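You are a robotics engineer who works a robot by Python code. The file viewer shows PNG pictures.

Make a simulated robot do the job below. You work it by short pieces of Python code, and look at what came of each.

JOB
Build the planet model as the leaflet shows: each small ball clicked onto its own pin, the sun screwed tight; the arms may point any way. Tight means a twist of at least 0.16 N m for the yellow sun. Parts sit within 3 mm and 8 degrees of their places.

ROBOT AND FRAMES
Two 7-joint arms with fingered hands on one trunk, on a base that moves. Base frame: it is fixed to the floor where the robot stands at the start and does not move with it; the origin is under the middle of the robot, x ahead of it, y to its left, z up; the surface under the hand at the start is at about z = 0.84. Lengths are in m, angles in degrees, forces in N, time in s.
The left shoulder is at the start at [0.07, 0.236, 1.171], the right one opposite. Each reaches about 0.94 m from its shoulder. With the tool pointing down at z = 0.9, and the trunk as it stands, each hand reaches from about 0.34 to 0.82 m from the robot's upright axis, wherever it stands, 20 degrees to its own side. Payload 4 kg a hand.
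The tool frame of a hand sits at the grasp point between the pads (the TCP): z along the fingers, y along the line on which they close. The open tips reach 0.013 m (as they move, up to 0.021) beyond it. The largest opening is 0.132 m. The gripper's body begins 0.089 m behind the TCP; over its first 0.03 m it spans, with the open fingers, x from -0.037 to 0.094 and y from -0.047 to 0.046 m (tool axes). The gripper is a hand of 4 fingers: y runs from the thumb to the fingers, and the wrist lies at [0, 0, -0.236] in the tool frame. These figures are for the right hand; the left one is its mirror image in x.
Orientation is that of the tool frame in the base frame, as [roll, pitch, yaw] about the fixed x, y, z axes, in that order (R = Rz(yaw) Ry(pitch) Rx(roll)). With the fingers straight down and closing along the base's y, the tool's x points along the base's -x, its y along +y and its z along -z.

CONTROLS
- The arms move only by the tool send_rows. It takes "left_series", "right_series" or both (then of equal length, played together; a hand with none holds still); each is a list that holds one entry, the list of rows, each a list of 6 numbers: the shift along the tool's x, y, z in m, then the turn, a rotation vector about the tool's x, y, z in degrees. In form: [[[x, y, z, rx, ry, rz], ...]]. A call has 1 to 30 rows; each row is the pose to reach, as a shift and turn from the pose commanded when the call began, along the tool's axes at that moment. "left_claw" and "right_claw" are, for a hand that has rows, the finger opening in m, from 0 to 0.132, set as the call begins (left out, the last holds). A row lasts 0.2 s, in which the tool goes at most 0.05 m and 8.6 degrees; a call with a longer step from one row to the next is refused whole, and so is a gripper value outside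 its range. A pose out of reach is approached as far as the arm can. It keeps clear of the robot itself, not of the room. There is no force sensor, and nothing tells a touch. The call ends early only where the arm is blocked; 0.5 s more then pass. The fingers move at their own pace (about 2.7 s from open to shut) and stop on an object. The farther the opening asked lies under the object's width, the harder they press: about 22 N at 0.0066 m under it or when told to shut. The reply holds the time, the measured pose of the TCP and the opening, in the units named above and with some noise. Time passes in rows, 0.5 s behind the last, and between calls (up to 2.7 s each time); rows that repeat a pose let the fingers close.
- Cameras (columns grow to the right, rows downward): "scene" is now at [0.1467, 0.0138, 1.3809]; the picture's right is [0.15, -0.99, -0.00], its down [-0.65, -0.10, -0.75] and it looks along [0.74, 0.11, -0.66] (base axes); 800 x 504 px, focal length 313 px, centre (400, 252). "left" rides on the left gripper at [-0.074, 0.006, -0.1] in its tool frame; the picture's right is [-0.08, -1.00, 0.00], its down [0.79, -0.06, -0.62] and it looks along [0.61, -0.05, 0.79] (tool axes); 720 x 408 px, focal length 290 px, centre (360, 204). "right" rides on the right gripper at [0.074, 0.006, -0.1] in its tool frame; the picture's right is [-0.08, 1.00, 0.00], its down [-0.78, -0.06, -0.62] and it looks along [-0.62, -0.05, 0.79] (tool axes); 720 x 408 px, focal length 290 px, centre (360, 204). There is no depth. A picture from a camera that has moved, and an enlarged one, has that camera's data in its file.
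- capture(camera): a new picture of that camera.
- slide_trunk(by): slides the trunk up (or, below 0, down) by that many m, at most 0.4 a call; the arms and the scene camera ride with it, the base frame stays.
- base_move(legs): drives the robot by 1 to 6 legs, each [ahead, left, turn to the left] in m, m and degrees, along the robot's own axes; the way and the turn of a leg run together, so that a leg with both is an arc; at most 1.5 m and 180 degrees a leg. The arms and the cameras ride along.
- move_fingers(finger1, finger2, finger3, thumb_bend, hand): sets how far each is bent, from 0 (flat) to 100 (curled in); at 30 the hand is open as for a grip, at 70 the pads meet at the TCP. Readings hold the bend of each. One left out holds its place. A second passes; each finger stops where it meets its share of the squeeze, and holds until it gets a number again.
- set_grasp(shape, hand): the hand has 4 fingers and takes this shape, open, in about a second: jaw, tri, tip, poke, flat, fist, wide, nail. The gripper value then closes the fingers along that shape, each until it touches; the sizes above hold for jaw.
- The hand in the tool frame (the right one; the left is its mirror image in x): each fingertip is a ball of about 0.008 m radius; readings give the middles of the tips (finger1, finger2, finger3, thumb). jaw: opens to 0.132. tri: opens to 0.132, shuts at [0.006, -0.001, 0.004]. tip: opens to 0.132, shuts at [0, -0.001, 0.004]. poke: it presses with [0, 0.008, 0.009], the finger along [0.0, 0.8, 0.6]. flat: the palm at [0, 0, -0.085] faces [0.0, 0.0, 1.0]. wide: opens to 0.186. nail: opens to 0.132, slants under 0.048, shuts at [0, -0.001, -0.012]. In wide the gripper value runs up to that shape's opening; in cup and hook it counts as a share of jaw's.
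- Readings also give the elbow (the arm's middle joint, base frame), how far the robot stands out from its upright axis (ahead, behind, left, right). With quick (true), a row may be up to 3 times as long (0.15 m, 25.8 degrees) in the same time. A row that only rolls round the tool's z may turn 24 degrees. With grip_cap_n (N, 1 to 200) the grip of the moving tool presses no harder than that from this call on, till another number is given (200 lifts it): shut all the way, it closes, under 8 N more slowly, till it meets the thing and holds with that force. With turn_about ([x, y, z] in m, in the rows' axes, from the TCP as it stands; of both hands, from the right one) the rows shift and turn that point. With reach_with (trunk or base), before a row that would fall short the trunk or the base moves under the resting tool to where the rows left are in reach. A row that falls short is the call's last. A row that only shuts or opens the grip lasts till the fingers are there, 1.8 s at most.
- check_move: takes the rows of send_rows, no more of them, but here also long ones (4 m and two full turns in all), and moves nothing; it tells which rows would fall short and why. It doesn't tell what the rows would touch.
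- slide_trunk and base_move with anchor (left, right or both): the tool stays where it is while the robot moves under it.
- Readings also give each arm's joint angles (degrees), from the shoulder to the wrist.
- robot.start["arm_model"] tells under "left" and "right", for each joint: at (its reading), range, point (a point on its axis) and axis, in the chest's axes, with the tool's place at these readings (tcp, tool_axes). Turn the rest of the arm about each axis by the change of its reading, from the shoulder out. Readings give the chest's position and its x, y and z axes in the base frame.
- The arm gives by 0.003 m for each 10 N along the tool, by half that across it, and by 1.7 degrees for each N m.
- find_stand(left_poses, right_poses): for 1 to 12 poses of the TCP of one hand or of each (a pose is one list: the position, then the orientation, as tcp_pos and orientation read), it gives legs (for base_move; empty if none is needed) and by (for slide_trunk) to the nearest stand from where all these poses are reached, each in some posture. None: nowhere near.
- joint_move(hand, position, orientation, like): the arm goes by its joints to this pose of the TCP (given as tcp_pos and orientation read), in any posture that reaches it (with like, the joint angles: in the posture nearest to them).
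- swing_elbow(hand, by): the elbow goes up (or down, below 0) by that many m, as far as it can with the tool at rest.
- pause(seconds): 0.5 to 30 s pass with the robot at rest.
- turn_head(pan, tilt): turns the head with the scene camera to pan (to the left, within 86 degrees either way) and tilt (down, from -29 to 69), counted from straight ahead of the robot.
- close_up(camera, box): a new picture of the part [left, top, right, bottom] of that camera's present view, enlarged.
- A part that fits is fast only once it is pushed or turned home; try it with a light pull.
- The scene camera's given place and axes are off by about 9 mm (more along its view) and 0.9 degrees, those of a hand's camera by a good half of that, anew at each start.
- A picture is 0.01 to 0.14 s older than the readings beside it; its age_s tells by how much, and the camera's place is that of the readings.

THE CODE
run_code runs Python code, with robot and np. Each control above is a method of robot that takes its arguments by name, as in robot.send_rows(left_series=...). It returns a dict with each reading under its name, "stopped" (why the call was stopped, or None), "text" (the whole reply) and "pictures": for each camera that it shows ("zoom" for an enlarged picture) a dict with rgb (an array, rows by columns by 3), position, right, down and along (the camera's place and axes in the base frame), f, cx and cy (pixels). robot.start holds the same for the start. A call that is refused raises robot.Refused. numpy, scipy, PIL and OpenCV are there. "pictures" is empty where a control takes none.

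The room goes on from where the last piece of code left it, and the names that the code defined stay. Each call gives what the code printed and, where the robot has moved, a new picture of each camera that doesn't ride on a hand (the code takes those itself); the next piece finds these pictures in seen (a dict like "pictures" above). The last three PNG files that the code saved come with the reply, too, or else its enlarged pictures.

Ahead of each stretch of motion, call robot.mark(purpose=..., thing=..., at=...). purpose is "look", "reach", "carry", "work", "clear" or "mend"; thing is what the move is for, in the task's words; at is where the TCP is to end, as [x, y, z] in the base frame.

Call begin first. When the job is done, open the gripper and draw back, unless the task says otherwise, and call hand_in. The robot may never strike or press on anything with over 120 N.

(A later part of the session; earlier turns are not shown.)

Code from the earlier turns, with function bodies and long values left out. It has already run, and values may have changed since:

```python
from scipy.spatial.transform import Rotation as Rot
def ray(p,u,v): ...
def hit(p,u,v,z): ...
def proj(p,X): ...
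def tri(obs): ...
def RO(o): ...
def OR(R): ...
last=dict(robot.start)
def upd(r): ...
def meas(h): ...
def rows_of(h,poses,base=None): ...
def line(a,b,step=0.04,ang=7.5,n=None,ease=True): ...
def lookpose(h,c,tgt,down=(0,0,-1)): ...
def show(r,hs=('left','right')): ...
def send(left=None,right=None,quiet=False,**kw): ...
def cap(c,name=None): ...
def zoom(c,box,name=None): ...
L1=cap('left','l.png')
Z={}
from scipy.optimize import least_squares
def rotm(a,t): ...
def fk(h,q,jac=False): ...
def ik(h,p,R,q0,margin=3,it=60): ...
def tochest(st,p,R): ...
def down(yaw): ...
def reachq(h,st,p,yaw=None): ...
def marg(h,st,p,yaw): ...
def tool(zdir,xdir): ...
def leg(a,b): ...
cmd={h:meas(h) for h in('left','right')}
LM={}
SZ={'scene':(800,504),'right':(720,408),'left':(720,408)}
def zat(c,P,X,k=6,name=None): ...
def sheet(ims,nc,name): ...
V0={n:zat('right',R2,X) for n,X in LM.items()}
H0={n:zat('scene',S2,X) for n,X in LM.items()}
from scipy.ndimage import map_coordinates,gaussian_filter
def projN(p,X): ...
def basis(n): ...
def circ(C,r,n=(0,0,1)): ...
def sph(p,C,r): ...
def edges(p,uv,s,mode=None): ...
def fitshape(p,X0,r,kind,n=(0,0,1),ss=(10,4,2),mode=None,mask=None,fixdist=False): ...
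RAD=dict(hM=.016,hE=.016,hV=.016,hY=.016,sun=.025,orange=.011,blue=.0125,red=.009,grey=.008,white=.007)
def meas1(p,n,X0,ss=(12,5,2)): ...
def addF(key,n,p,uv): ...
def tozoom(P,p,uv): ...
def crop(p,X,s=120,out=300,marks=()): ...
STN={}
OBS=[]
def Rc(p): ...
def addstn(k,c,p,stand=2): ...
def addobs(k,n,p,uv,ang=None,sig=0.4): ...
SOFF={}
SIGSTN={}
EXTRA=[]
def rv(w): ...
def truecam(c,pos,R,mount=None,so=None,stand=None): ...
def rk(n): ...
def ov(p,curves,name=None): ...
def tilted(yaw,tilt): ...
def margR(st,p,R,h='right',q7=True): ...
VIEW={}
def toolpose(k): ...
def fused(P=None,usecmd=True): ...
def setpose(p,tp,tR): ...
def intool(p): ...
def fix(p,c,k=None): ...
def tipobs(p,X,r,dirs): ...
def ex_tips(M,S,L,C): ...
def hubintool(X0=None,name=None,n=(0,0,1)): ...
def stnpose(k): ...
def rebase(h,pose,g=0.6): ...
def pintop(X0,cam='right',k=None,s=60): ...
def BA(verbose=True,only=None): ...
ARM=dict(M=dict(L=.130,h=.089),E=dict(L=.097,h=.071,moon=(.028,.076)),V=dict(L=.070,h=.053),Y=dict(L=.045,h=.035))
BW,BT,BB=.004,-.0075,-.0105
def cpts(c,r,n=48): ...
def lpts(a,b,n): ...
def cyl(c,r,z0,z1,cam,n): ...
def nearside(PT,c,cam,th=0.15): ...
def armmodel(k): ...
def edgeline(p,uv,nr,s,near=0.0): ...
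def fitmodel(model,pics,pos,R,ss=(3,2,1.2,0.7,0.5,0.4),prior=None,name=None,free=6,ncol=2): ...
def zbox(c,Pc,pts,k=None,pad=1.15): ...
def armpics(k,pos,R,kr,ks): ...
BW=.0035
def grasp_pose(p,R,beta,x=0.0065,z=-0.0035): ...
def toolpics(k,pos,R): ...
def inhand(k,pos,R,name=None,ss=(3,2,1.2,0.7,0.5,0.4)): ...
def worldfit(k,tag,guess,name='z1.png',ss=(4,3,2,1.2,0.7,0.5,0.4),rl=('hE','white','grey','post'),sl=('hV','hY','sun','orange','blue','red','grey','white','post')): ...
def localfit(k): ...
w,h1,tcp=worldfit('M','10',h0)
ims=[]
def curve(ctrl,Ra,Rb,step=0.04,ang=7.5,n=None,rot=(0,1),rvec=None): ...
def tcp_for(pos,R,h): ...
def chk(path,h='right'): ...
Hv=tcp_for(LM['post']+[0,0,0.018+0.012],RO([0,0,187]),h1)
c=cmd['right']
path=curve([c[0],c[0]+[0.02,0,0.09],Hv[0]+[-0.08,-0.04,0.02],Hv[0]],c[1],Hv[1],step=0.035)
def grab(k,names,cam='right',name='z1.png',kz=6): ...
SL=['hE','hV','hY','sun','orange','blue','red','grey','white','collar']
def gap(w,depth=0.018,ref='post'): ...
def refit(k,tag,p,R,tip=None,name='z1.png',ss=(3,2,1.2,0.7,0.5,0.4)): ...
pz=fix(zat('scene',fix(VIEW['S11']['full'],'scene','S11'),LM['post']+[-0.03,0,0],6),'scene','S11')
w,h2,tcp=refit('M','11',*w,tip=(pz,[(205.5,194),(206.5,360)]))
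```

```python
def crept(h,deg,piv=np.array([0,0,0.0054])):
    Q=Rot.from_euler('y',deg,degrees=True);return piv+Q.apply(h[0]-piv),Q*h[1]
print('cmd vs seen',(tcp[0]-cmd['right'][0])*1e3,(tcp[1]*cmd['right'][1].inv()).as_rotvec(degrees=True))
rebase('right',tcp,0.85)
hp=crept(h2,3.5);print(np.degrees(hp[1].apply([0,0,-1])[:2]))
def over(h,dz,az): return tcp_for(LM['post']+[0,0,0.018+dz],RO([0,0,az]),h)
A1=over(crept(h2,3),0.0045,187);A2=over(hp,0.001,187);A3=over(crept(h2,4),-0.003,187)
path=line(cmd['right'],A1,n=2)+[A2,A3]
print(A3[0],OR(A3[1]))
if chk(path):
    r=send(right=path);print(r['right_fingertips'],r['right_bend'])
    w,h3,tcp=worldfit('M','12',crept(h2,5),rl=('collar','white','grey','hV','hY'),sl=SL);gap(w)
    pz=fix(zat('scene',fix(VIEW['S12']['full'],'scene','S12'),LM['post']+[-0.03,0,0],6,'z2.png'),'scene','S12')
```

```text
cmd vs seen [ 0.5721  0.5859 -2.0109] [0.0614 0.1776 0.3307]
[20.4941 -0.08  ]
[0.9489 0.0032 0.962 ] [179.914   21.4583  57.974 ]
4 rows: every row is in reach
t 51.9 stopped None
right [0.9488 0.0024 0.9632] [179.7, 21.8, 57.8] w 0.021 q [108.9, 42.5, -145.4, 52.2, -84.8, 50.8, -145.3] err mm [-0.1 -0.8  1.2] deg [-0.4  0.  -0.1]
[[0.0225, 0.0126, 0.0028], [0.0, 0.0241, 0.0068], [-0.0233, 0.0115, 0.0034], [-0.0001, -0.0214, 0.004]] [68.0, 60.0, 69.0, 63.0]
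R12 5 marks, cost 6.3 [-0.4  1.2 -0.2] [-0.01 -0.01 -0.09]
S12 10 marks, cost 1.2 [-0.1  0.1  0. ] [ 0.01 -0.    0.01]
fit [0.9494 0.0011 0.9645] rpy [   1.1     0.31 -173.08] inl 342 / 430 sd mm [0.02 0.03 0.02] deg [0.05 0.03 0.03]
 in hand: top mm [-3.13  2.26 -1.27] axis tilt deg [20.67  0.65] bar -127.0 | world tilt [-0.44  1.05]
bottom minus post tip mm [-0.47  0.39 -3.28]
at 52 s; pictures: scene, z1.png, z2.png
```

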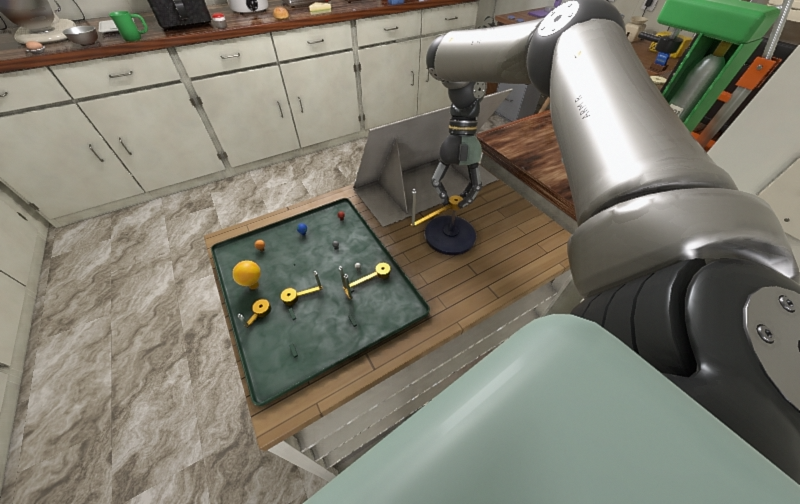

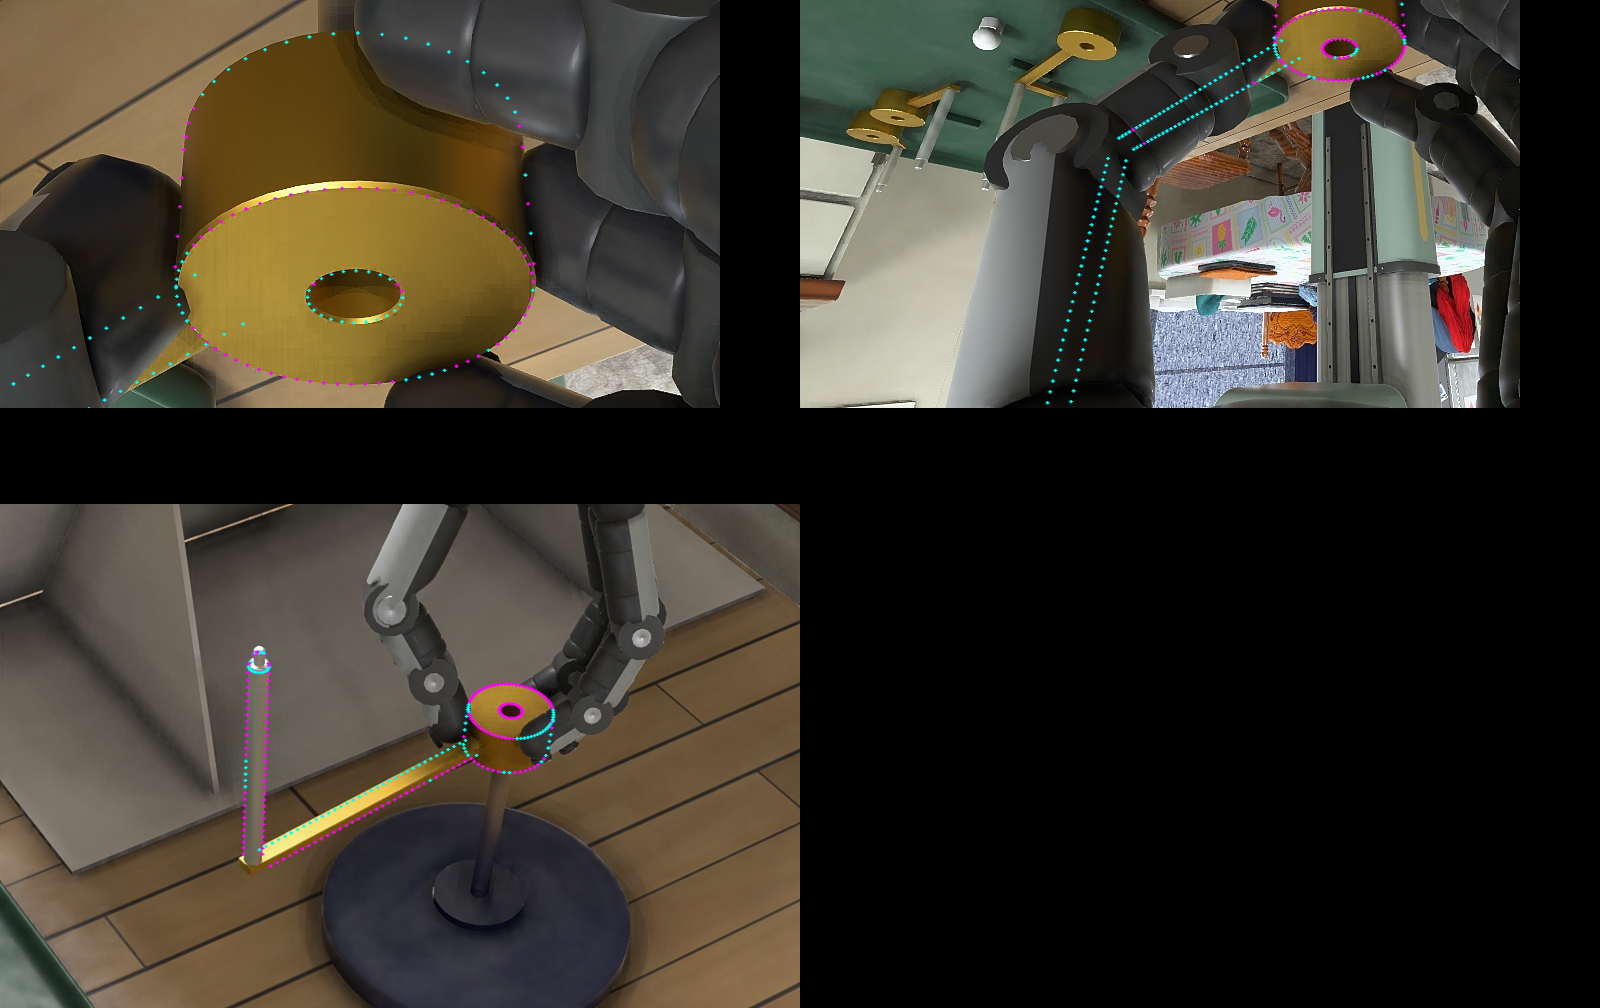

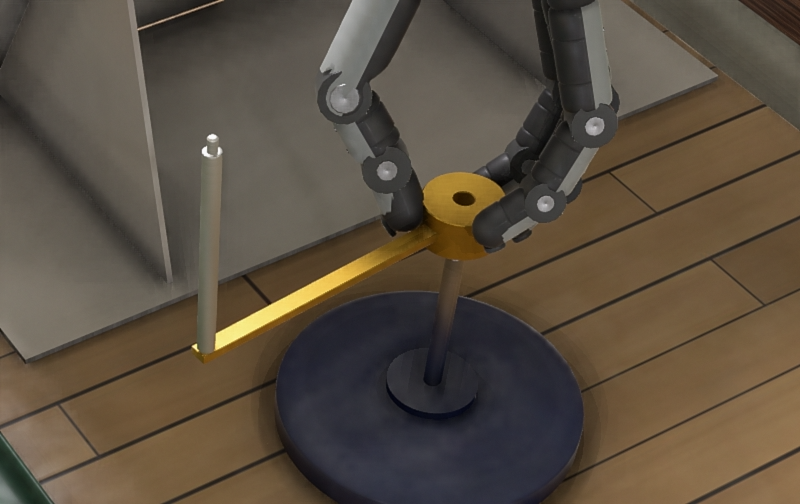

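```python
S12=fix(VIEW['S12']['full'],'scene','S12');L1n=L1
print('leaflet top corners',tri([(S12,370,129),(L1,536,145)]),tri([(S12,512,90),(L1,316,99)]))
c=cmd['right'];dz=(w[0][2]-0.018)-LM['collar'][2];print(dz)
path=line(c,(c[0]-[0,0,dz],c[1]),n=9)
print('wrist at end',path[-1][0]+c[1].apply([0,0,-0.236]));ok=chk(path)
```

```text
leaflet top corners (array([0.8077, 0.1553, 1.1082]), [array([ 0.3, -0.4]), array([0.6, 0.8])]) (array([1.2245, 0.1645, 1.1075]), [array([ 0.5, -1.8]), array([0.8, 2. ])])
0.08486134843392523
wrist at end [0.9944 0.0766 1.0968]
9 rows: every row is in reach
at 52 s; pictures: scene
```

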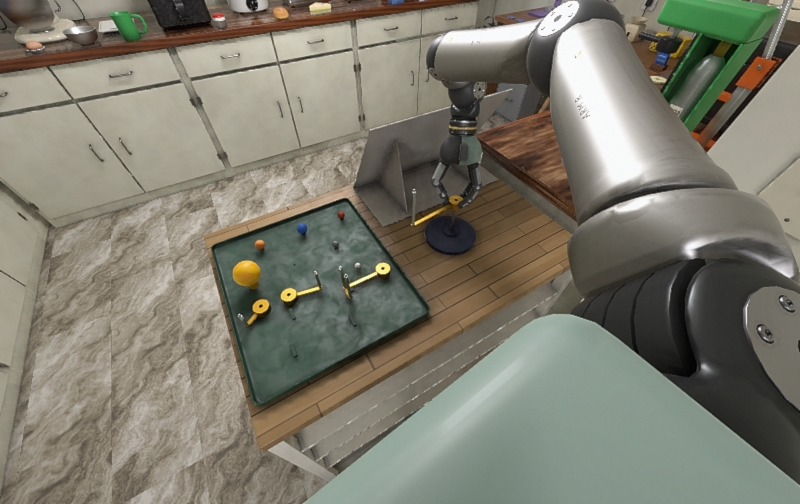

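```python
r=send(right=path);print(r['right_fingertips'],r['right_bend'])
w,h3,tcp=worldfit('M','13',h3,rl=('white','grey','hV','hY','hE'),sl=SL[:-1]+['post']);gap(w,ref='collar')
pz=fix(zat('scene',fix(VIEW['S13']['full'],'scene','S13'),LM['post']+[-0.03,0,-0.04],6,'z2.png'),'scene','S13')
```

```text
t 54.1 stopped None
right [0.9484 0.0024 0.8808] [179.8, 21.5, 57.6] w 0.0217 q [98.3, 42.8, -141.2, 49.6, -75.4, 48.1, -140.1] err mm [-0.5 -0.8  3.7] deg [-0.1 -0.1 -0.3]
[[0.0225, 0.0126, 0.0028], [0.0, 0.0241, 0.0068], [-0.0233, 0.0115, 0.0034], [-0.0001, -0.0214, 0.004]] [69.0, 60.0, 69.0, 63.0]
R13 1 marks, cost 0.3 [ 0.   0.1 -0.2] [-0.   -0.04 -0.02]
S13 10 marks, cost 0.7 [-0.1  0.1  0.1] [0.01 0.   0.02]
fit [0.9503 0.0005 0.8833] rpy [  -0.33    1.35 -172.92] inl 268 / 379 sd mm [0.02 0.03 0.03] deg [0.06 0.03 0.03]
 in hand: top mm [-2.62  2.32 -1.8 ] axis tilt deg [22.02  0.57] bar -127.0 | world tilt [-1.3 -0.5]
bottom minus post tip mm [0.65 0.24 3.66]
at 54 s; pictures: scene, z1.png, z2.png
```

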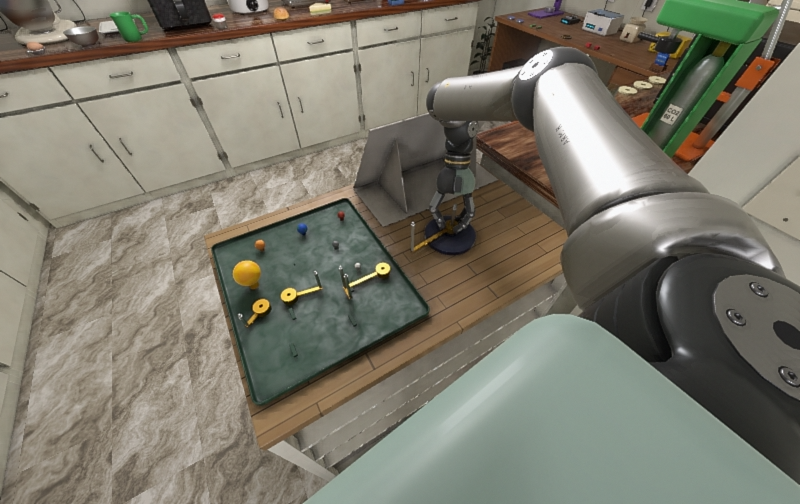

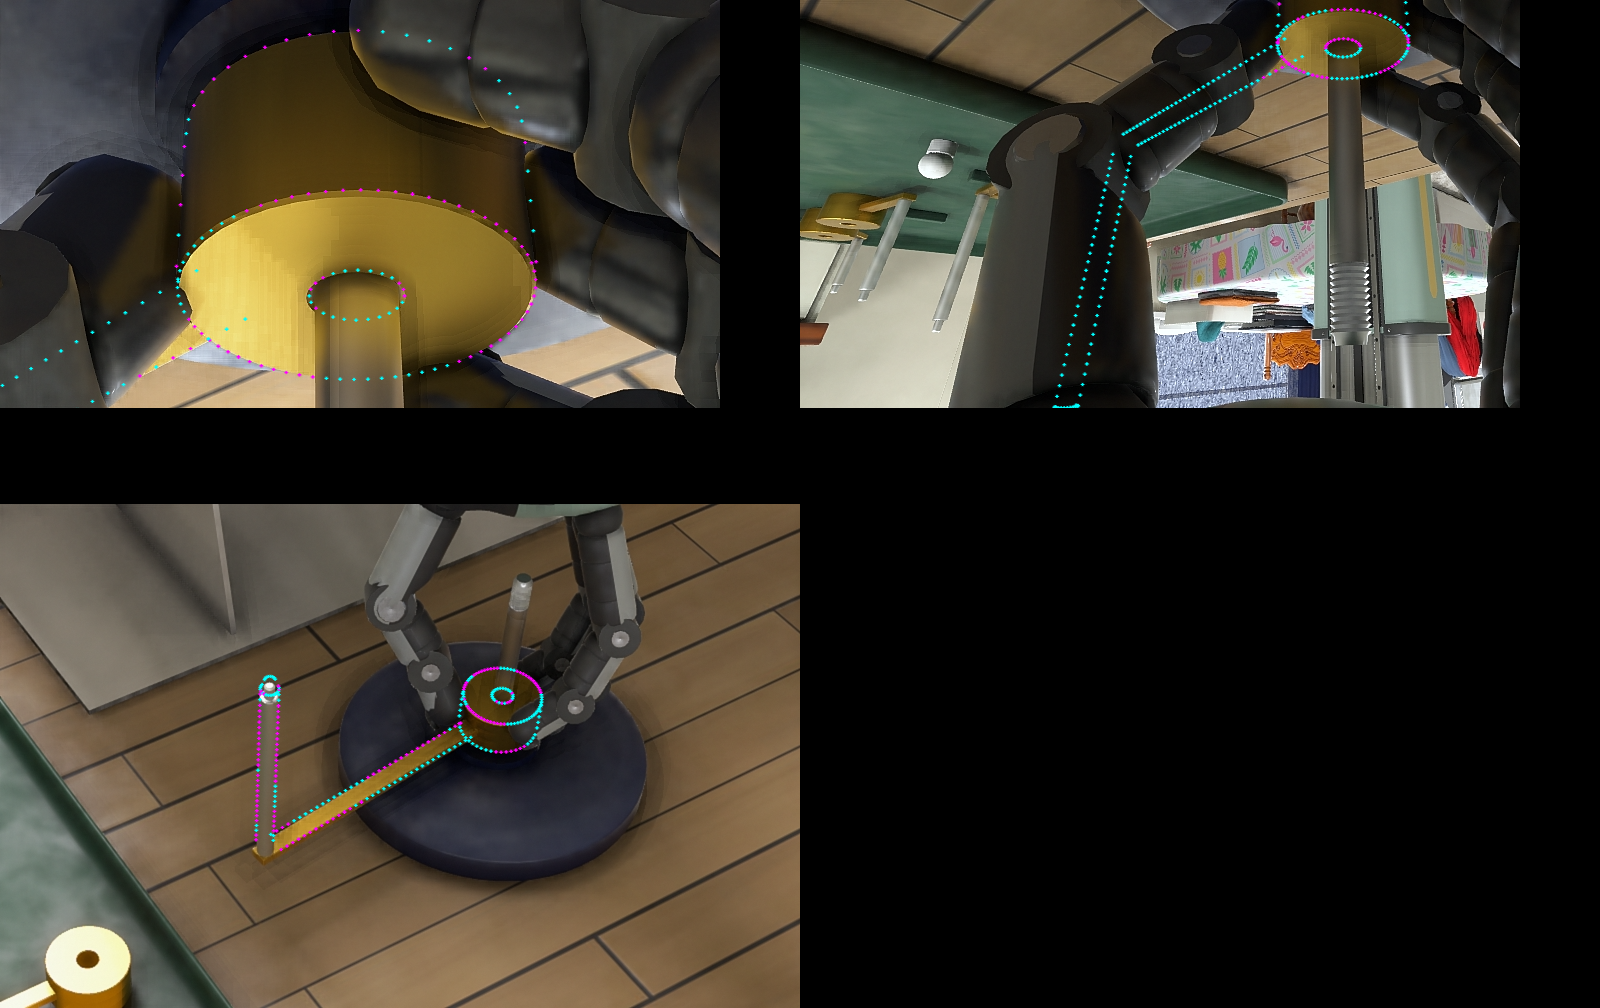

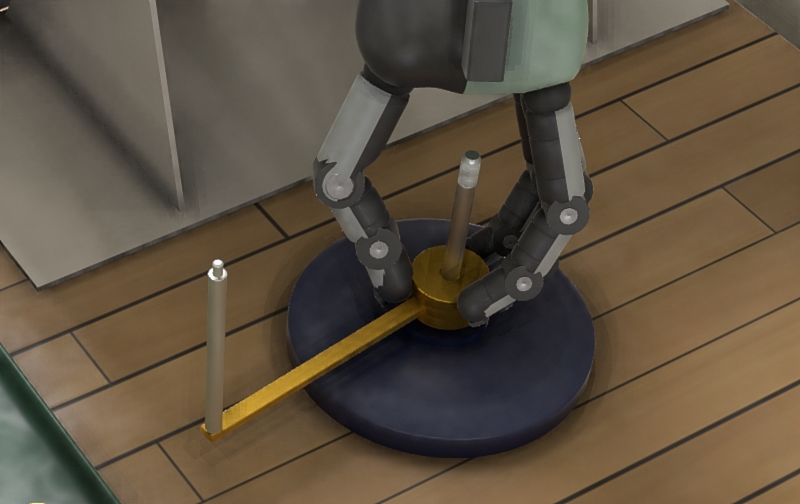

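```python
def about(P,piv,Q): return piv+Q.apply(P[0]-piv),Q*P[1]
c=cmd['right'];pv=c[0]+c[1].apply([0,0,0.0054])
E=about(c,pv,Rot.from_rotvec(c[1].apply([0,1,0])*np.radians(-5)));E=about((E[0]-[0,0,0.002],E[1]),LM['collar'],Rot.from_euler('z',9,degrees=True));print(E[0],OR(E[1]))
r=send(right=line(c,E,n=3))
w,h3,tcp=worldfit('M','14',crept(h3,-4),rl=('white','grey','hV','hY','hE'),sl=SL[:-1]+['post']);gap(w,ref='collar')
```

```text
[0.9487 0.0034 0.8749] [179.9106  26.4583  66.9656]
t 55.2 stopped None
right [0.9485 0.0029 0.8804] [179.6, 24.0, 63.2] w 0.0225 q [92.1, 34.6, -145.9, 35.0, -83.3, 57.2, -156.4] err mm [-0.2 -0.5  5.5] deg [ 2.1 -1.3 -3.6]
R14 1 marks, cost 0.5 [-0.1  0.3  0.1] [ 0.01  0.02 -0.05]
S14 10 marks, cost 1.0 [-0.   0.   0.1] [ 0.01 -0.    0.  ]
fit [0.9499 0.0007 0.8828] rpy [  -0.43    2.09 -167.18] inl 292 / 365 sd mm [0.02 0.03 0.02] deg [0.05 0.03 0.02]
 in hand: top mm [-3.06  2.11 -1.44] axis tilt deg [24.82  0.88] bar -126.4 | world tilt [-1.94 -0.89]
bottom minus post tip mm [0.49 0.57 3.18]
at 55 s; pictures: scene, z1.png
```

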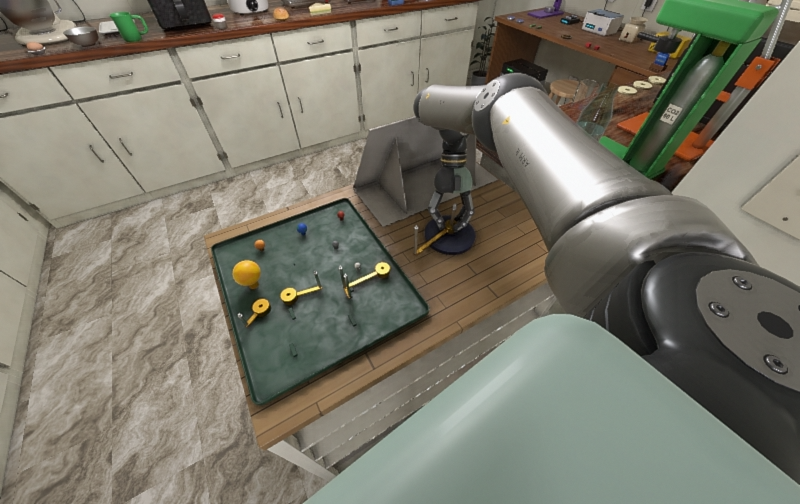

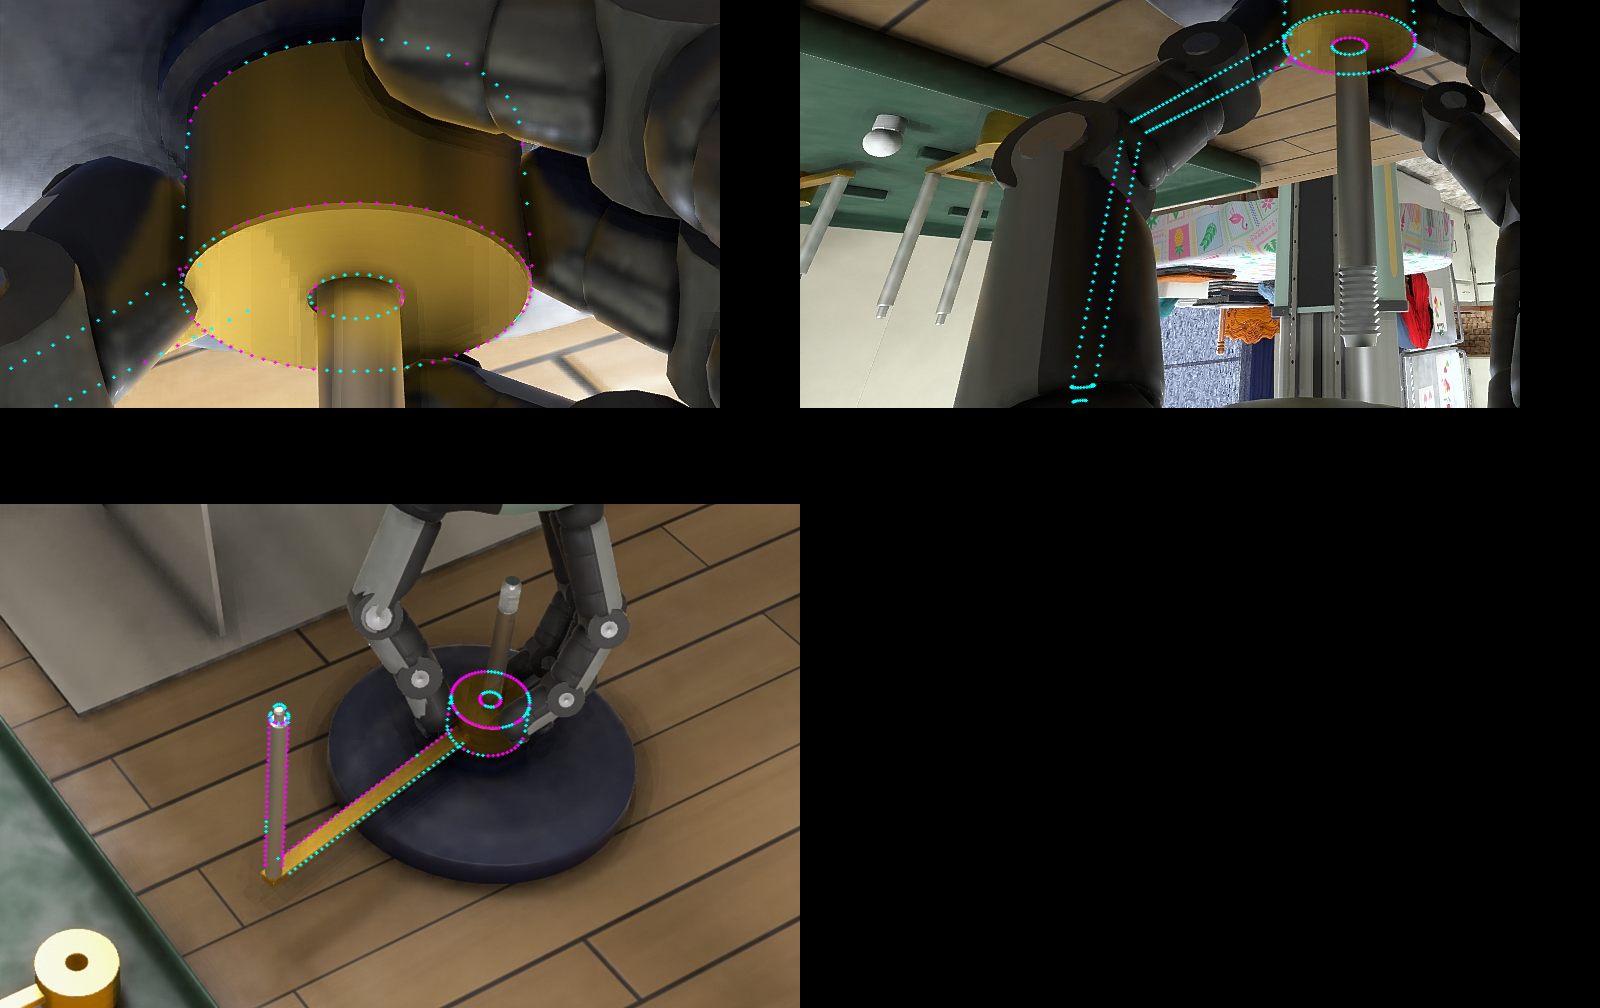

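```python
print([l for l in r['text'].split('\n') if not l.startswith('left')])
t=robot.check_move(right_series=[[[0,0,-0.001,0,0,0]]])['text'];print(t)
tp,tR=meas('right');print([tp+tR.apply(f) for f in last['right_fingertips']]);print([cmd['right'][0]+cmd['right'][1].apply(f) for f in last['right_fingertips']])
```

```text
['t: 55.2', 'right_tcp_pos: [0.9485, 0.0029, 0.8804]', 'right_orientation: [179.6, 24.0, 63.2]', 'right_gripper_width: 0.0225', 'right_shape: jaw', 'right_bend: [69.0, 60.0, 70.0, 63.0]', 'right_fingertips: [[0.0234, 0.0128, 0.0025], [0.0, 0.0241, 0.0068], [-0.0227, 0.0098, 0.0015], [-0.0001, -0.0214, 0.004]]', 'right_joint angles: [92.1, 34.6, -145.9, 35.0, -83.3, 57.2, -156.4]', 'right_elbow: [0.8824, -0.1479, 1.2501]', 'right hand out of reach, approached as far as the arm can: row 3 (row 3: joint 3, 5 at its end (1 is at the shoulder); short by 0.002 m and 4.0 degrees)', "right joints allow a turn about the tool's z of: [330.0, -20.0]", 'trunk travel left (down, up): [-0.745, 0.195]', 'robot x, y, heading: [0.5081, -0.5615, 96.0]', 'stands out: [0.676, 0.288, 0.526, 0.602]', 'chest position: [0.5053, -0.5557, 1.2654]', 'chest axes: [[-0.1068, 0.9943, -0.0023], [-0.9943, -0.1068, 0.0005], [0.0002, 0.0023, 1.0]]', 'head pan, tilt: [-36.0, 50.0]']
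every row is in reach
right fingertips at the last pose, as now bent (base frame): [[0.968, 0.014, 0.866], [0.967, -0.011, 0.872], [0.946, -0.021, 0.886], [0.927, 0.01, 0.874]]
[array([0.9691, 0.0153, 0.8687]), array([ 0.9688, -0.0104,  0.8743]), array([ 0.9476, -0.0206,  0.8883]), array([0.9286, 0.0109, 0.8767])]
[array([0.9682, 0.0167, 0.8623]), array([ 0.9697, -0.0088,  0.8689]), array([ 0.9495, -0.0197,  0.8837]), array([0.9282, 0.01  , 0.8714])]
at 55 s; pictures: scene
```

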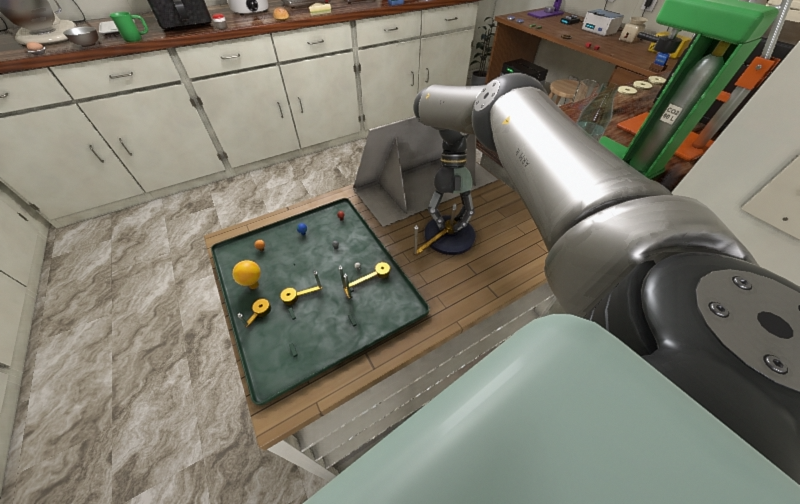

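```python
cmd['right']=(tp-[0.0003,0,0.003],tR)
c=cmd['right'];up=(c[0]+[0,0,0.004],c[1])
Cl=(np.array([0.935,0.005,1.005]),down(70))
robot.mark(purpose='clear',thing='long arm',at=list(map(float,Cl[0])))
path=[up,up,up]+curve([up[0],up[0]+[0,0,0.08],Cl[0]],up[1],Cl[1],n=7)
if chk(path):
    r=send(right=path,right_claw=0.066)
    grab('R15',['post','white','grey','hE','hV','hY'],name='z2.png');grab('S15',SL[:-1]+['post'],'scene',name=None);localfit('R15');localfit('S15')
    pos,R=LM['collar']+[0,0,0.019],RO([0,1,193]);wM=fitmodel(armmodel('M'),armpics('M',pos,R,'R15','S15'),pos,R,ss=(4,3,2,1.2,0.7,0.5,0.4),name='z1.png');gap(wM,ref='collar')
```

```text
10 rows: every row is in reach
t 57.7 stopped None
right [0.9337 0.0041 1.0042] [-179.8, 0.2, 70.2] w 0.0657 q [122.1, 63.4, -126.8, 88.6, -82.7, 14.2, -132.5] err mm [-1.3 -0.9 -0.8] deg [-0.1  0.3  0.2]
R15 4 marks, cost 2.1 [-0.2  0.3 -0. ] [-0.    0.09  0.04]
S15 10 marks, cost 1.1 [-0.1 -0.   0.1] [ 0.01 -0.    0.  ]
fit [0.9496 0.0005 0.8805] rpy [  -0.49    2.16 -167.4 ] inl 361 / 444 sd mm [0.02 0.02 0.05] deg [0.04 0.04 0.02]
bottom minus post tip mm [0.17 0.41 0.92]
at 58 s; pictures: scene, z2.png, z1.png
```

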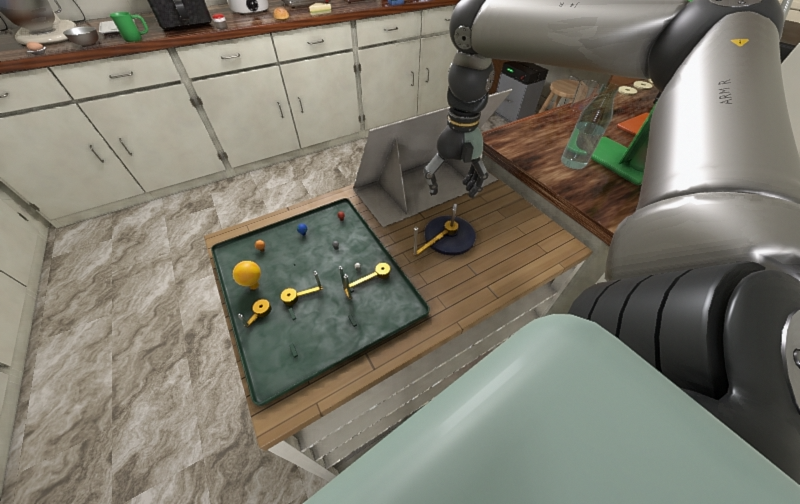

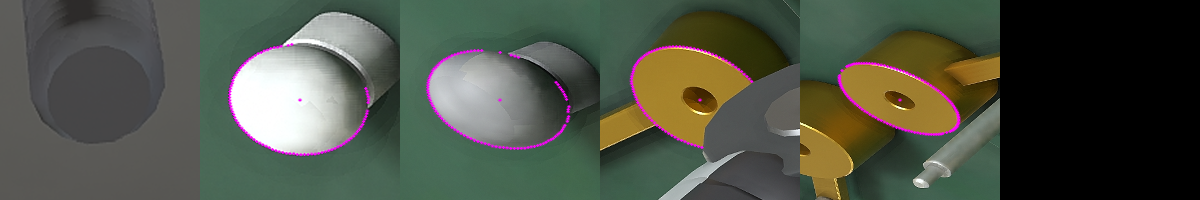

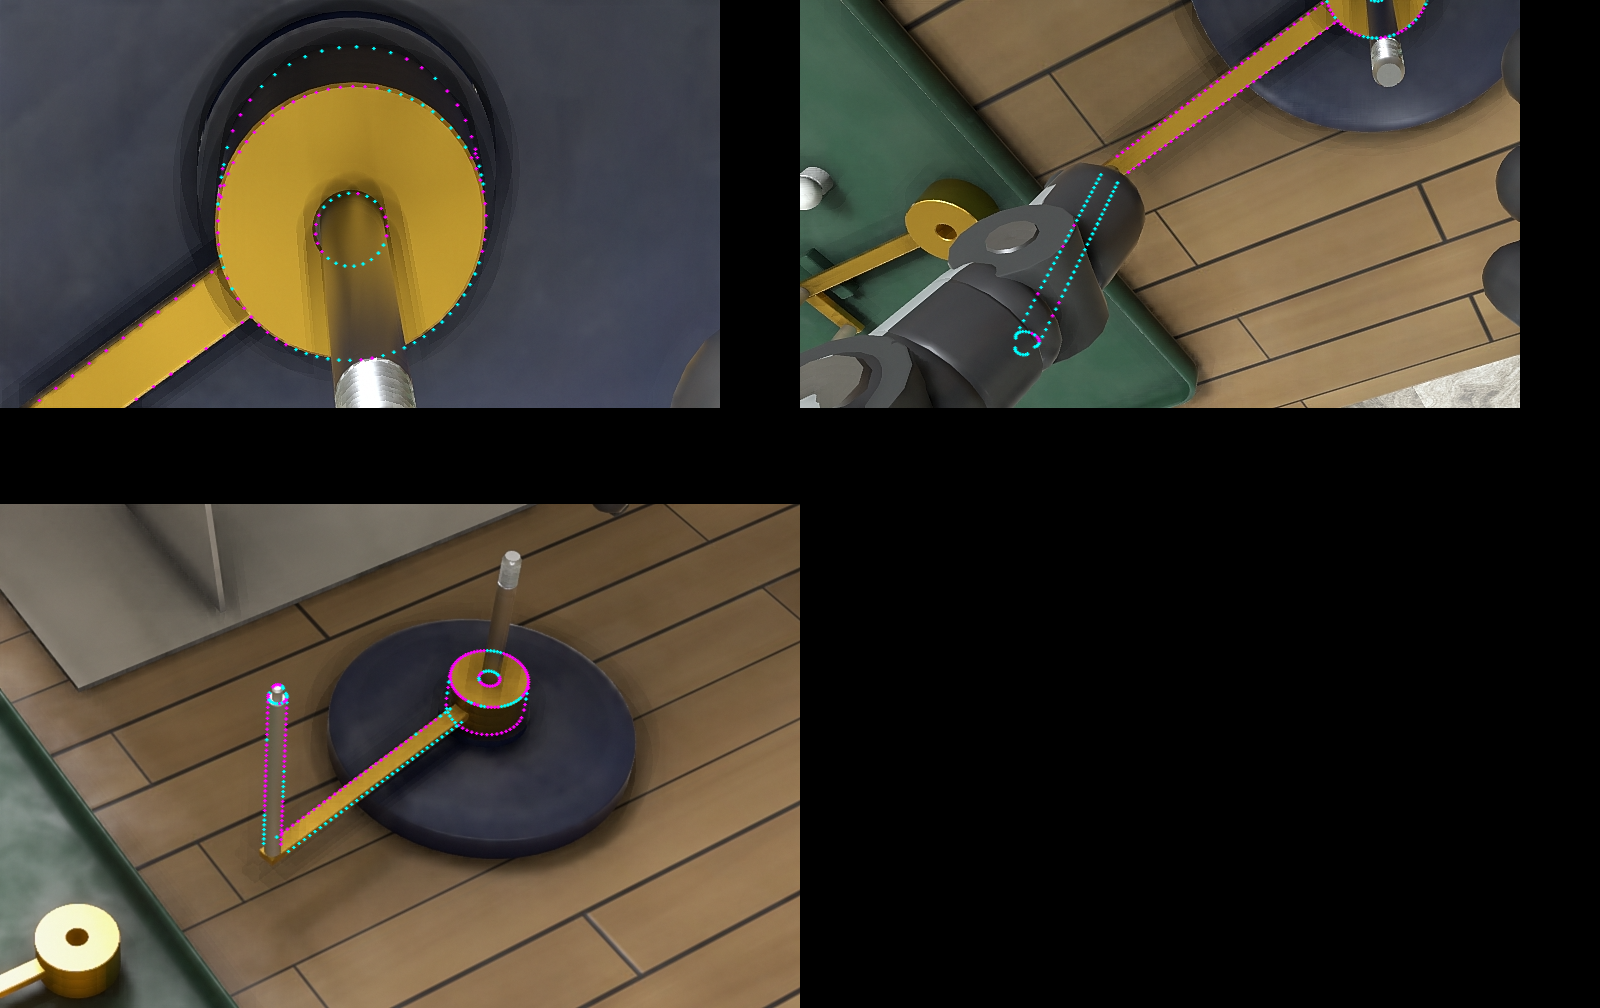

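```python
rebase('right',stnpose('R15'),0.6)
def grasp2(p,az,beta,tilt,ztip=0.0078):
    """pinch axis through the hub's axis, ztip under its top; tilt>0 leans the fingers toward the camera side"""
    Rt=tilted(az-beta,tilt);return p-[0,0,ztip]-Rt.apply([0,0,0.0045]),Rt
G=grasp2(LM['hE'],180.7,55,-12);print(G[0],OR(G[1]))
robot.mark(purpose='reach',thing='twin-pin arm',at=list(map(float,G[0])))
r=upd(robot.set_grasp(shape='tip',hand='right'))
Hv=(G[0]+[0,0,0.045],G[1]);c=cmd['right']
path=curve([c[0],[0.80,0.01,1.02],Hv[0]+[0,0,0.11],Hv[0]],c[1],Hv[1])
if chk(path+[G]):
    r=send(right=path,right_claw=0.048)
    grab('R16',['hE','white','grey','hV','hY','red','blue'],name='z2.png');grab('S16',SL[:-1]+['post'],'scene',name=None);localfit('R16');localfit('S16')
    pos,R=LM['hE'],RO([0,0,180.7]);wE=fitmodel(armmodel('E'),armpics('E',pos,R,'R16','S16'),pos,R,name='z1.png');cap('right','r.png')
```

```text
[ 0.7342 -0.0241  0.8598] [180.   12.  125.7]
11 rows: every row is in reach
t 61.6 stopped None
right [ 0.7334 -0.0255  0.9068] [-179.5, 12.2, 126.0] w 0.0485 q [110.7, 33.7, -132.8, 95.7, -68.6, 20.1, -153.4] err mm [-0.8 -1.4  2. ] deg [-0.4  0.3  0.2]
R16 1 marks, cost 4.0 [ 0.4  1.7 -0.2] [ 0.01 -0.01 -0.  ]
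S16 9 marks, cost 1.0 [-0.1  0.   0. ] [ 0.01 -0.    0.01]
fit [ 0.7346 -0.025   0.8636] rpy [  -0.42    0.62 -179.5 ] inl 516 / 658 sd mm [0.01 0.02 0.03] deg [0.04 0.02 0.03]
at 62 s; pictures: scene, z2.png, z1.png, r.png
```

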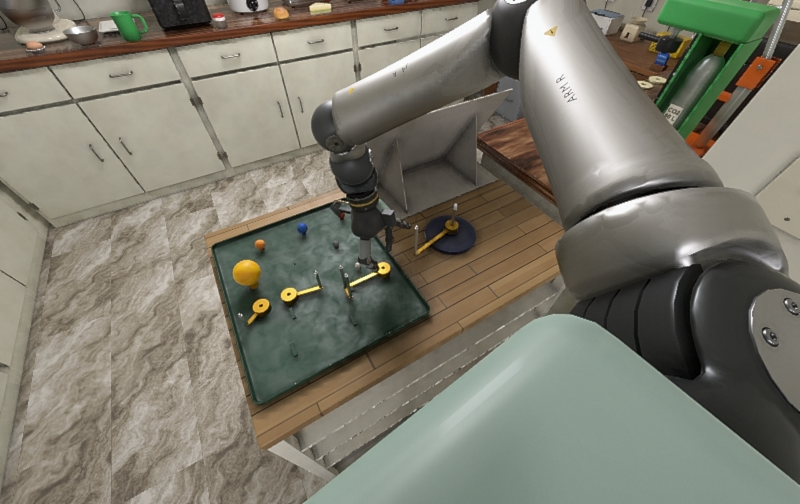

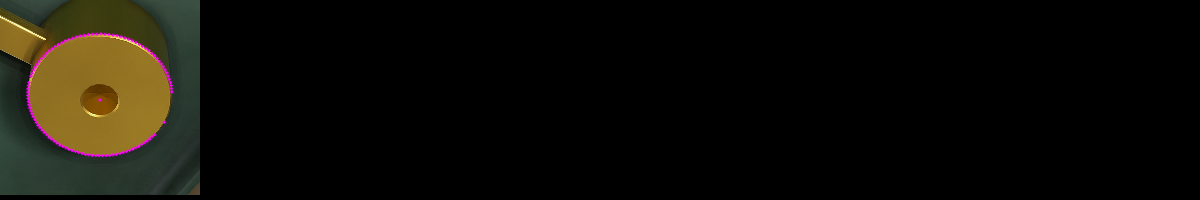

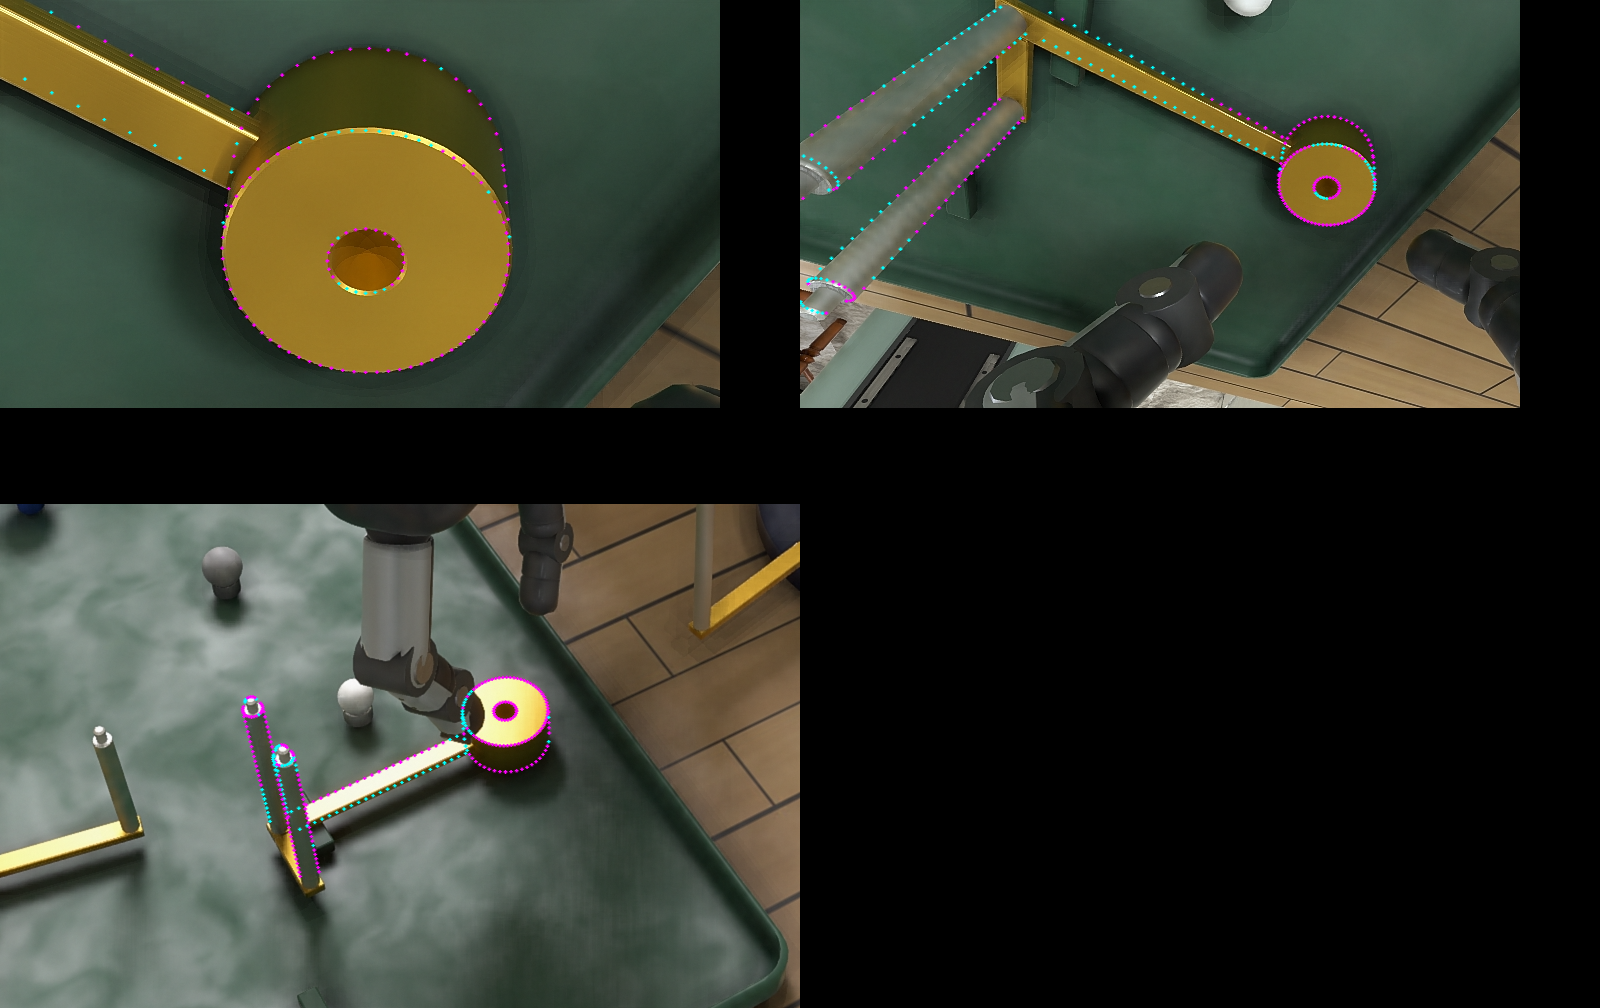

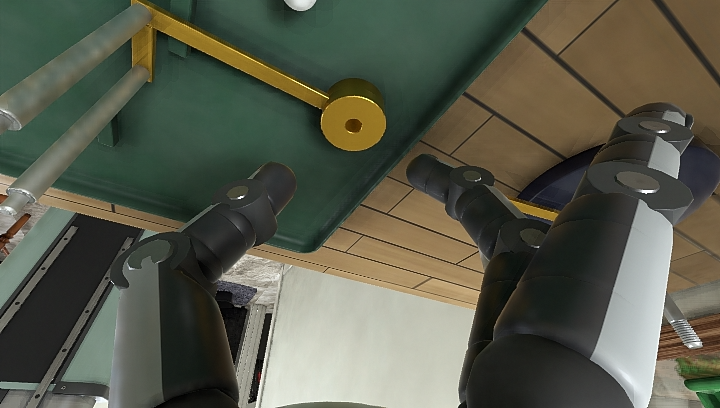

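```python
for k in ['S9','S10','R9','R10','S12','S13','S14','R13','R14','S8']:
    OBS[:]=[o for o in OBS if o[0]!=k]
KEEP={k:STN.pop(k) for k in list(STN) if not any(o[0]==k for o in OBS)}
import time;t0=time.time();o=BA(only=['hE','post','white']);print(time.time()-t0)
STN.update(KEEP)
for k in STN:
    if k[0]=='R' and k not in KEEP:print(k,np.round(SOFF[k][:3]*1e3,1),np.round(np.degrees(SOFF[k][3:]),2))
pics=armpics('E',LM['hE'],RO([0,0,180.7]),'R16','S16')
R16c=fix(VIEW['R16']['full'],'right','R16')
pics+=[fix(zoom('right',[0,70,240,230]),'right','R16'),fix(zoom('right',[90,0,270,102]),'right','R16')]
def score(model,pics,pos,R):
    R=R.as_matrix();tot=0
    for p in pics:
        if '_f' not in p: p['_f']=gaussian_filter(p['rgb'].astype(np.float32),(0.8,0.8,0))
        X,T=model(R.T@(p['position']-pos));X=X@R.T+pos;T=T@R.T;uv=projN(p,X);t=projN(p,X+T*1e-4)-uv;nr=np.c_[t[:,1],-t[:,0]];nr/=np.linalg.norm(nr,axis=1)[:,None]
        I=[np.stack([map_coordinates(p['_f'][...,c],[(uv+s*nr)[:,1]-.5,(uv+s*nr)[:,0]-.5],order=1,mode='nearest') for c in range(3)],-1) for s in(-1.3,1.3)]
        ok=(uv>2).all(1)&(uv<np.array(p['rgb'].shape[1::-1])-2).all(1);tot+=np.sqrt(np.linalg.norm(I[0]-I[1],axis=1))[ok].mean()*len(uv)/100
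    return tot
from scipy.optimize import minimize
def setd(x):
    global BW,BT,BB
    BW,BT,BB=x[0],x[1],x[2];ARM['E'].update(L=x[3],h=x[4],moon=(x[5],x[6]))
def f(x):
    setd(x[:7]*1e-3);return -score(armmodel('E'),pics,LM['hE']+x[8:11]*1e-3,RO([0,0,180+x[7]]))
best=None
for bw,bt in((4,-7.5),(4,-8.5),(4,-7)):
    x0=np.array([bw,bt,bt-3,97,71,28,76,0.7,0,0,0]);o=minimize(f,x0,method='Nelder-Mead',options=dict(initial_simplex=np.vstack([x0,x0+0.7*np.eye(11)]),maxfev=900));print(np.round(o.x,2),round(o.fun,1))
    if best is None or o.fun<best.fun:best=o
setd(best.x[:7]*1e-3)
wE=fitmodel(armmodel('E'),pics,LM['hE'],RO([0,0,180.7]),ss=(1.2,0.7,0.5,0.4),name='z1.png')
```

```text
cost 36.6 outliers []
scene [3.5 7.7 6.2] [ 0.49  0.07 -0.41] +- [0.8 0.8 0.9] [0.06 0.07 0.07]
right [ 3.5  3.7 -0.2] [-0.43 -0.12 -0.15] +- [0.3 0.3 0.5] [0.05 0.06 0.07]
hE [ 0.7351 -0.0255  0.8636] +- [0.2 0.3 0.5]
post [ 0.9505 -0.      0.9501] +- [0.3 0.4 0.5]
white [0.688  0.0139 0.8587] +- [0.3 0.3 0.5]
8.327782392501831
R1 [-0.1  0.   0.6] [ 0.06 -0.01  0.  ]
R2 [ 0.2  0.2 -0.1] [-0.02 -0.04 -0.03]
R3 [-0.1 -0.1  0. ] [-0.01 -0.    0.01]
R4 [-0.   0.1 -0.4] [-0.02 -0.03  0.04]
R5 [ 0.1 -0.   0.4] [ 0.05  0.03 -0.01]
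R7 [-0.3  0.  -0. ] [-0.01 -0.01  0.02]
R8 [ 0.3 -0.5 -0.1] [-0.01  0.01 -0.02]
R11 [-0.3 -0.1 -0. ] [-0.01 -0.05  0.02]
R12 [-0.3  0.6 -0.3] [ 0.01  0.02 -0.07]
R15 [ 0.1 -0.3  0.3] [-0.03  0.06  0.04]
R16 [ 0.7  0.7 -0.2] [ 0.02 -0.02 -0.  ]
[ 4.25 -7.66 -9.97 97.89 70.69 28.03 75.02  1.18 -0.19  0.09  0.4 ] -130.2
[  4.12  -8.6  -11.5   97.56  71.23  28.24  75.32   0.81  -0.13   0.04   0.3 ] -109.6
[  3.91  -6.63 -10.01  97.85  71.19  28.21  75.37   0.98  -0.09  -0.04   0.07] -128.1
fit [ 0.7349 -0.0255  0.8641] rpy [  -0.02    0.02 -178.89] inl 818 / 901 sd mm [0.01 0.02 0.02] deg [0.02 0.01 0.01]
at 62 s; pictures: z1.png
```

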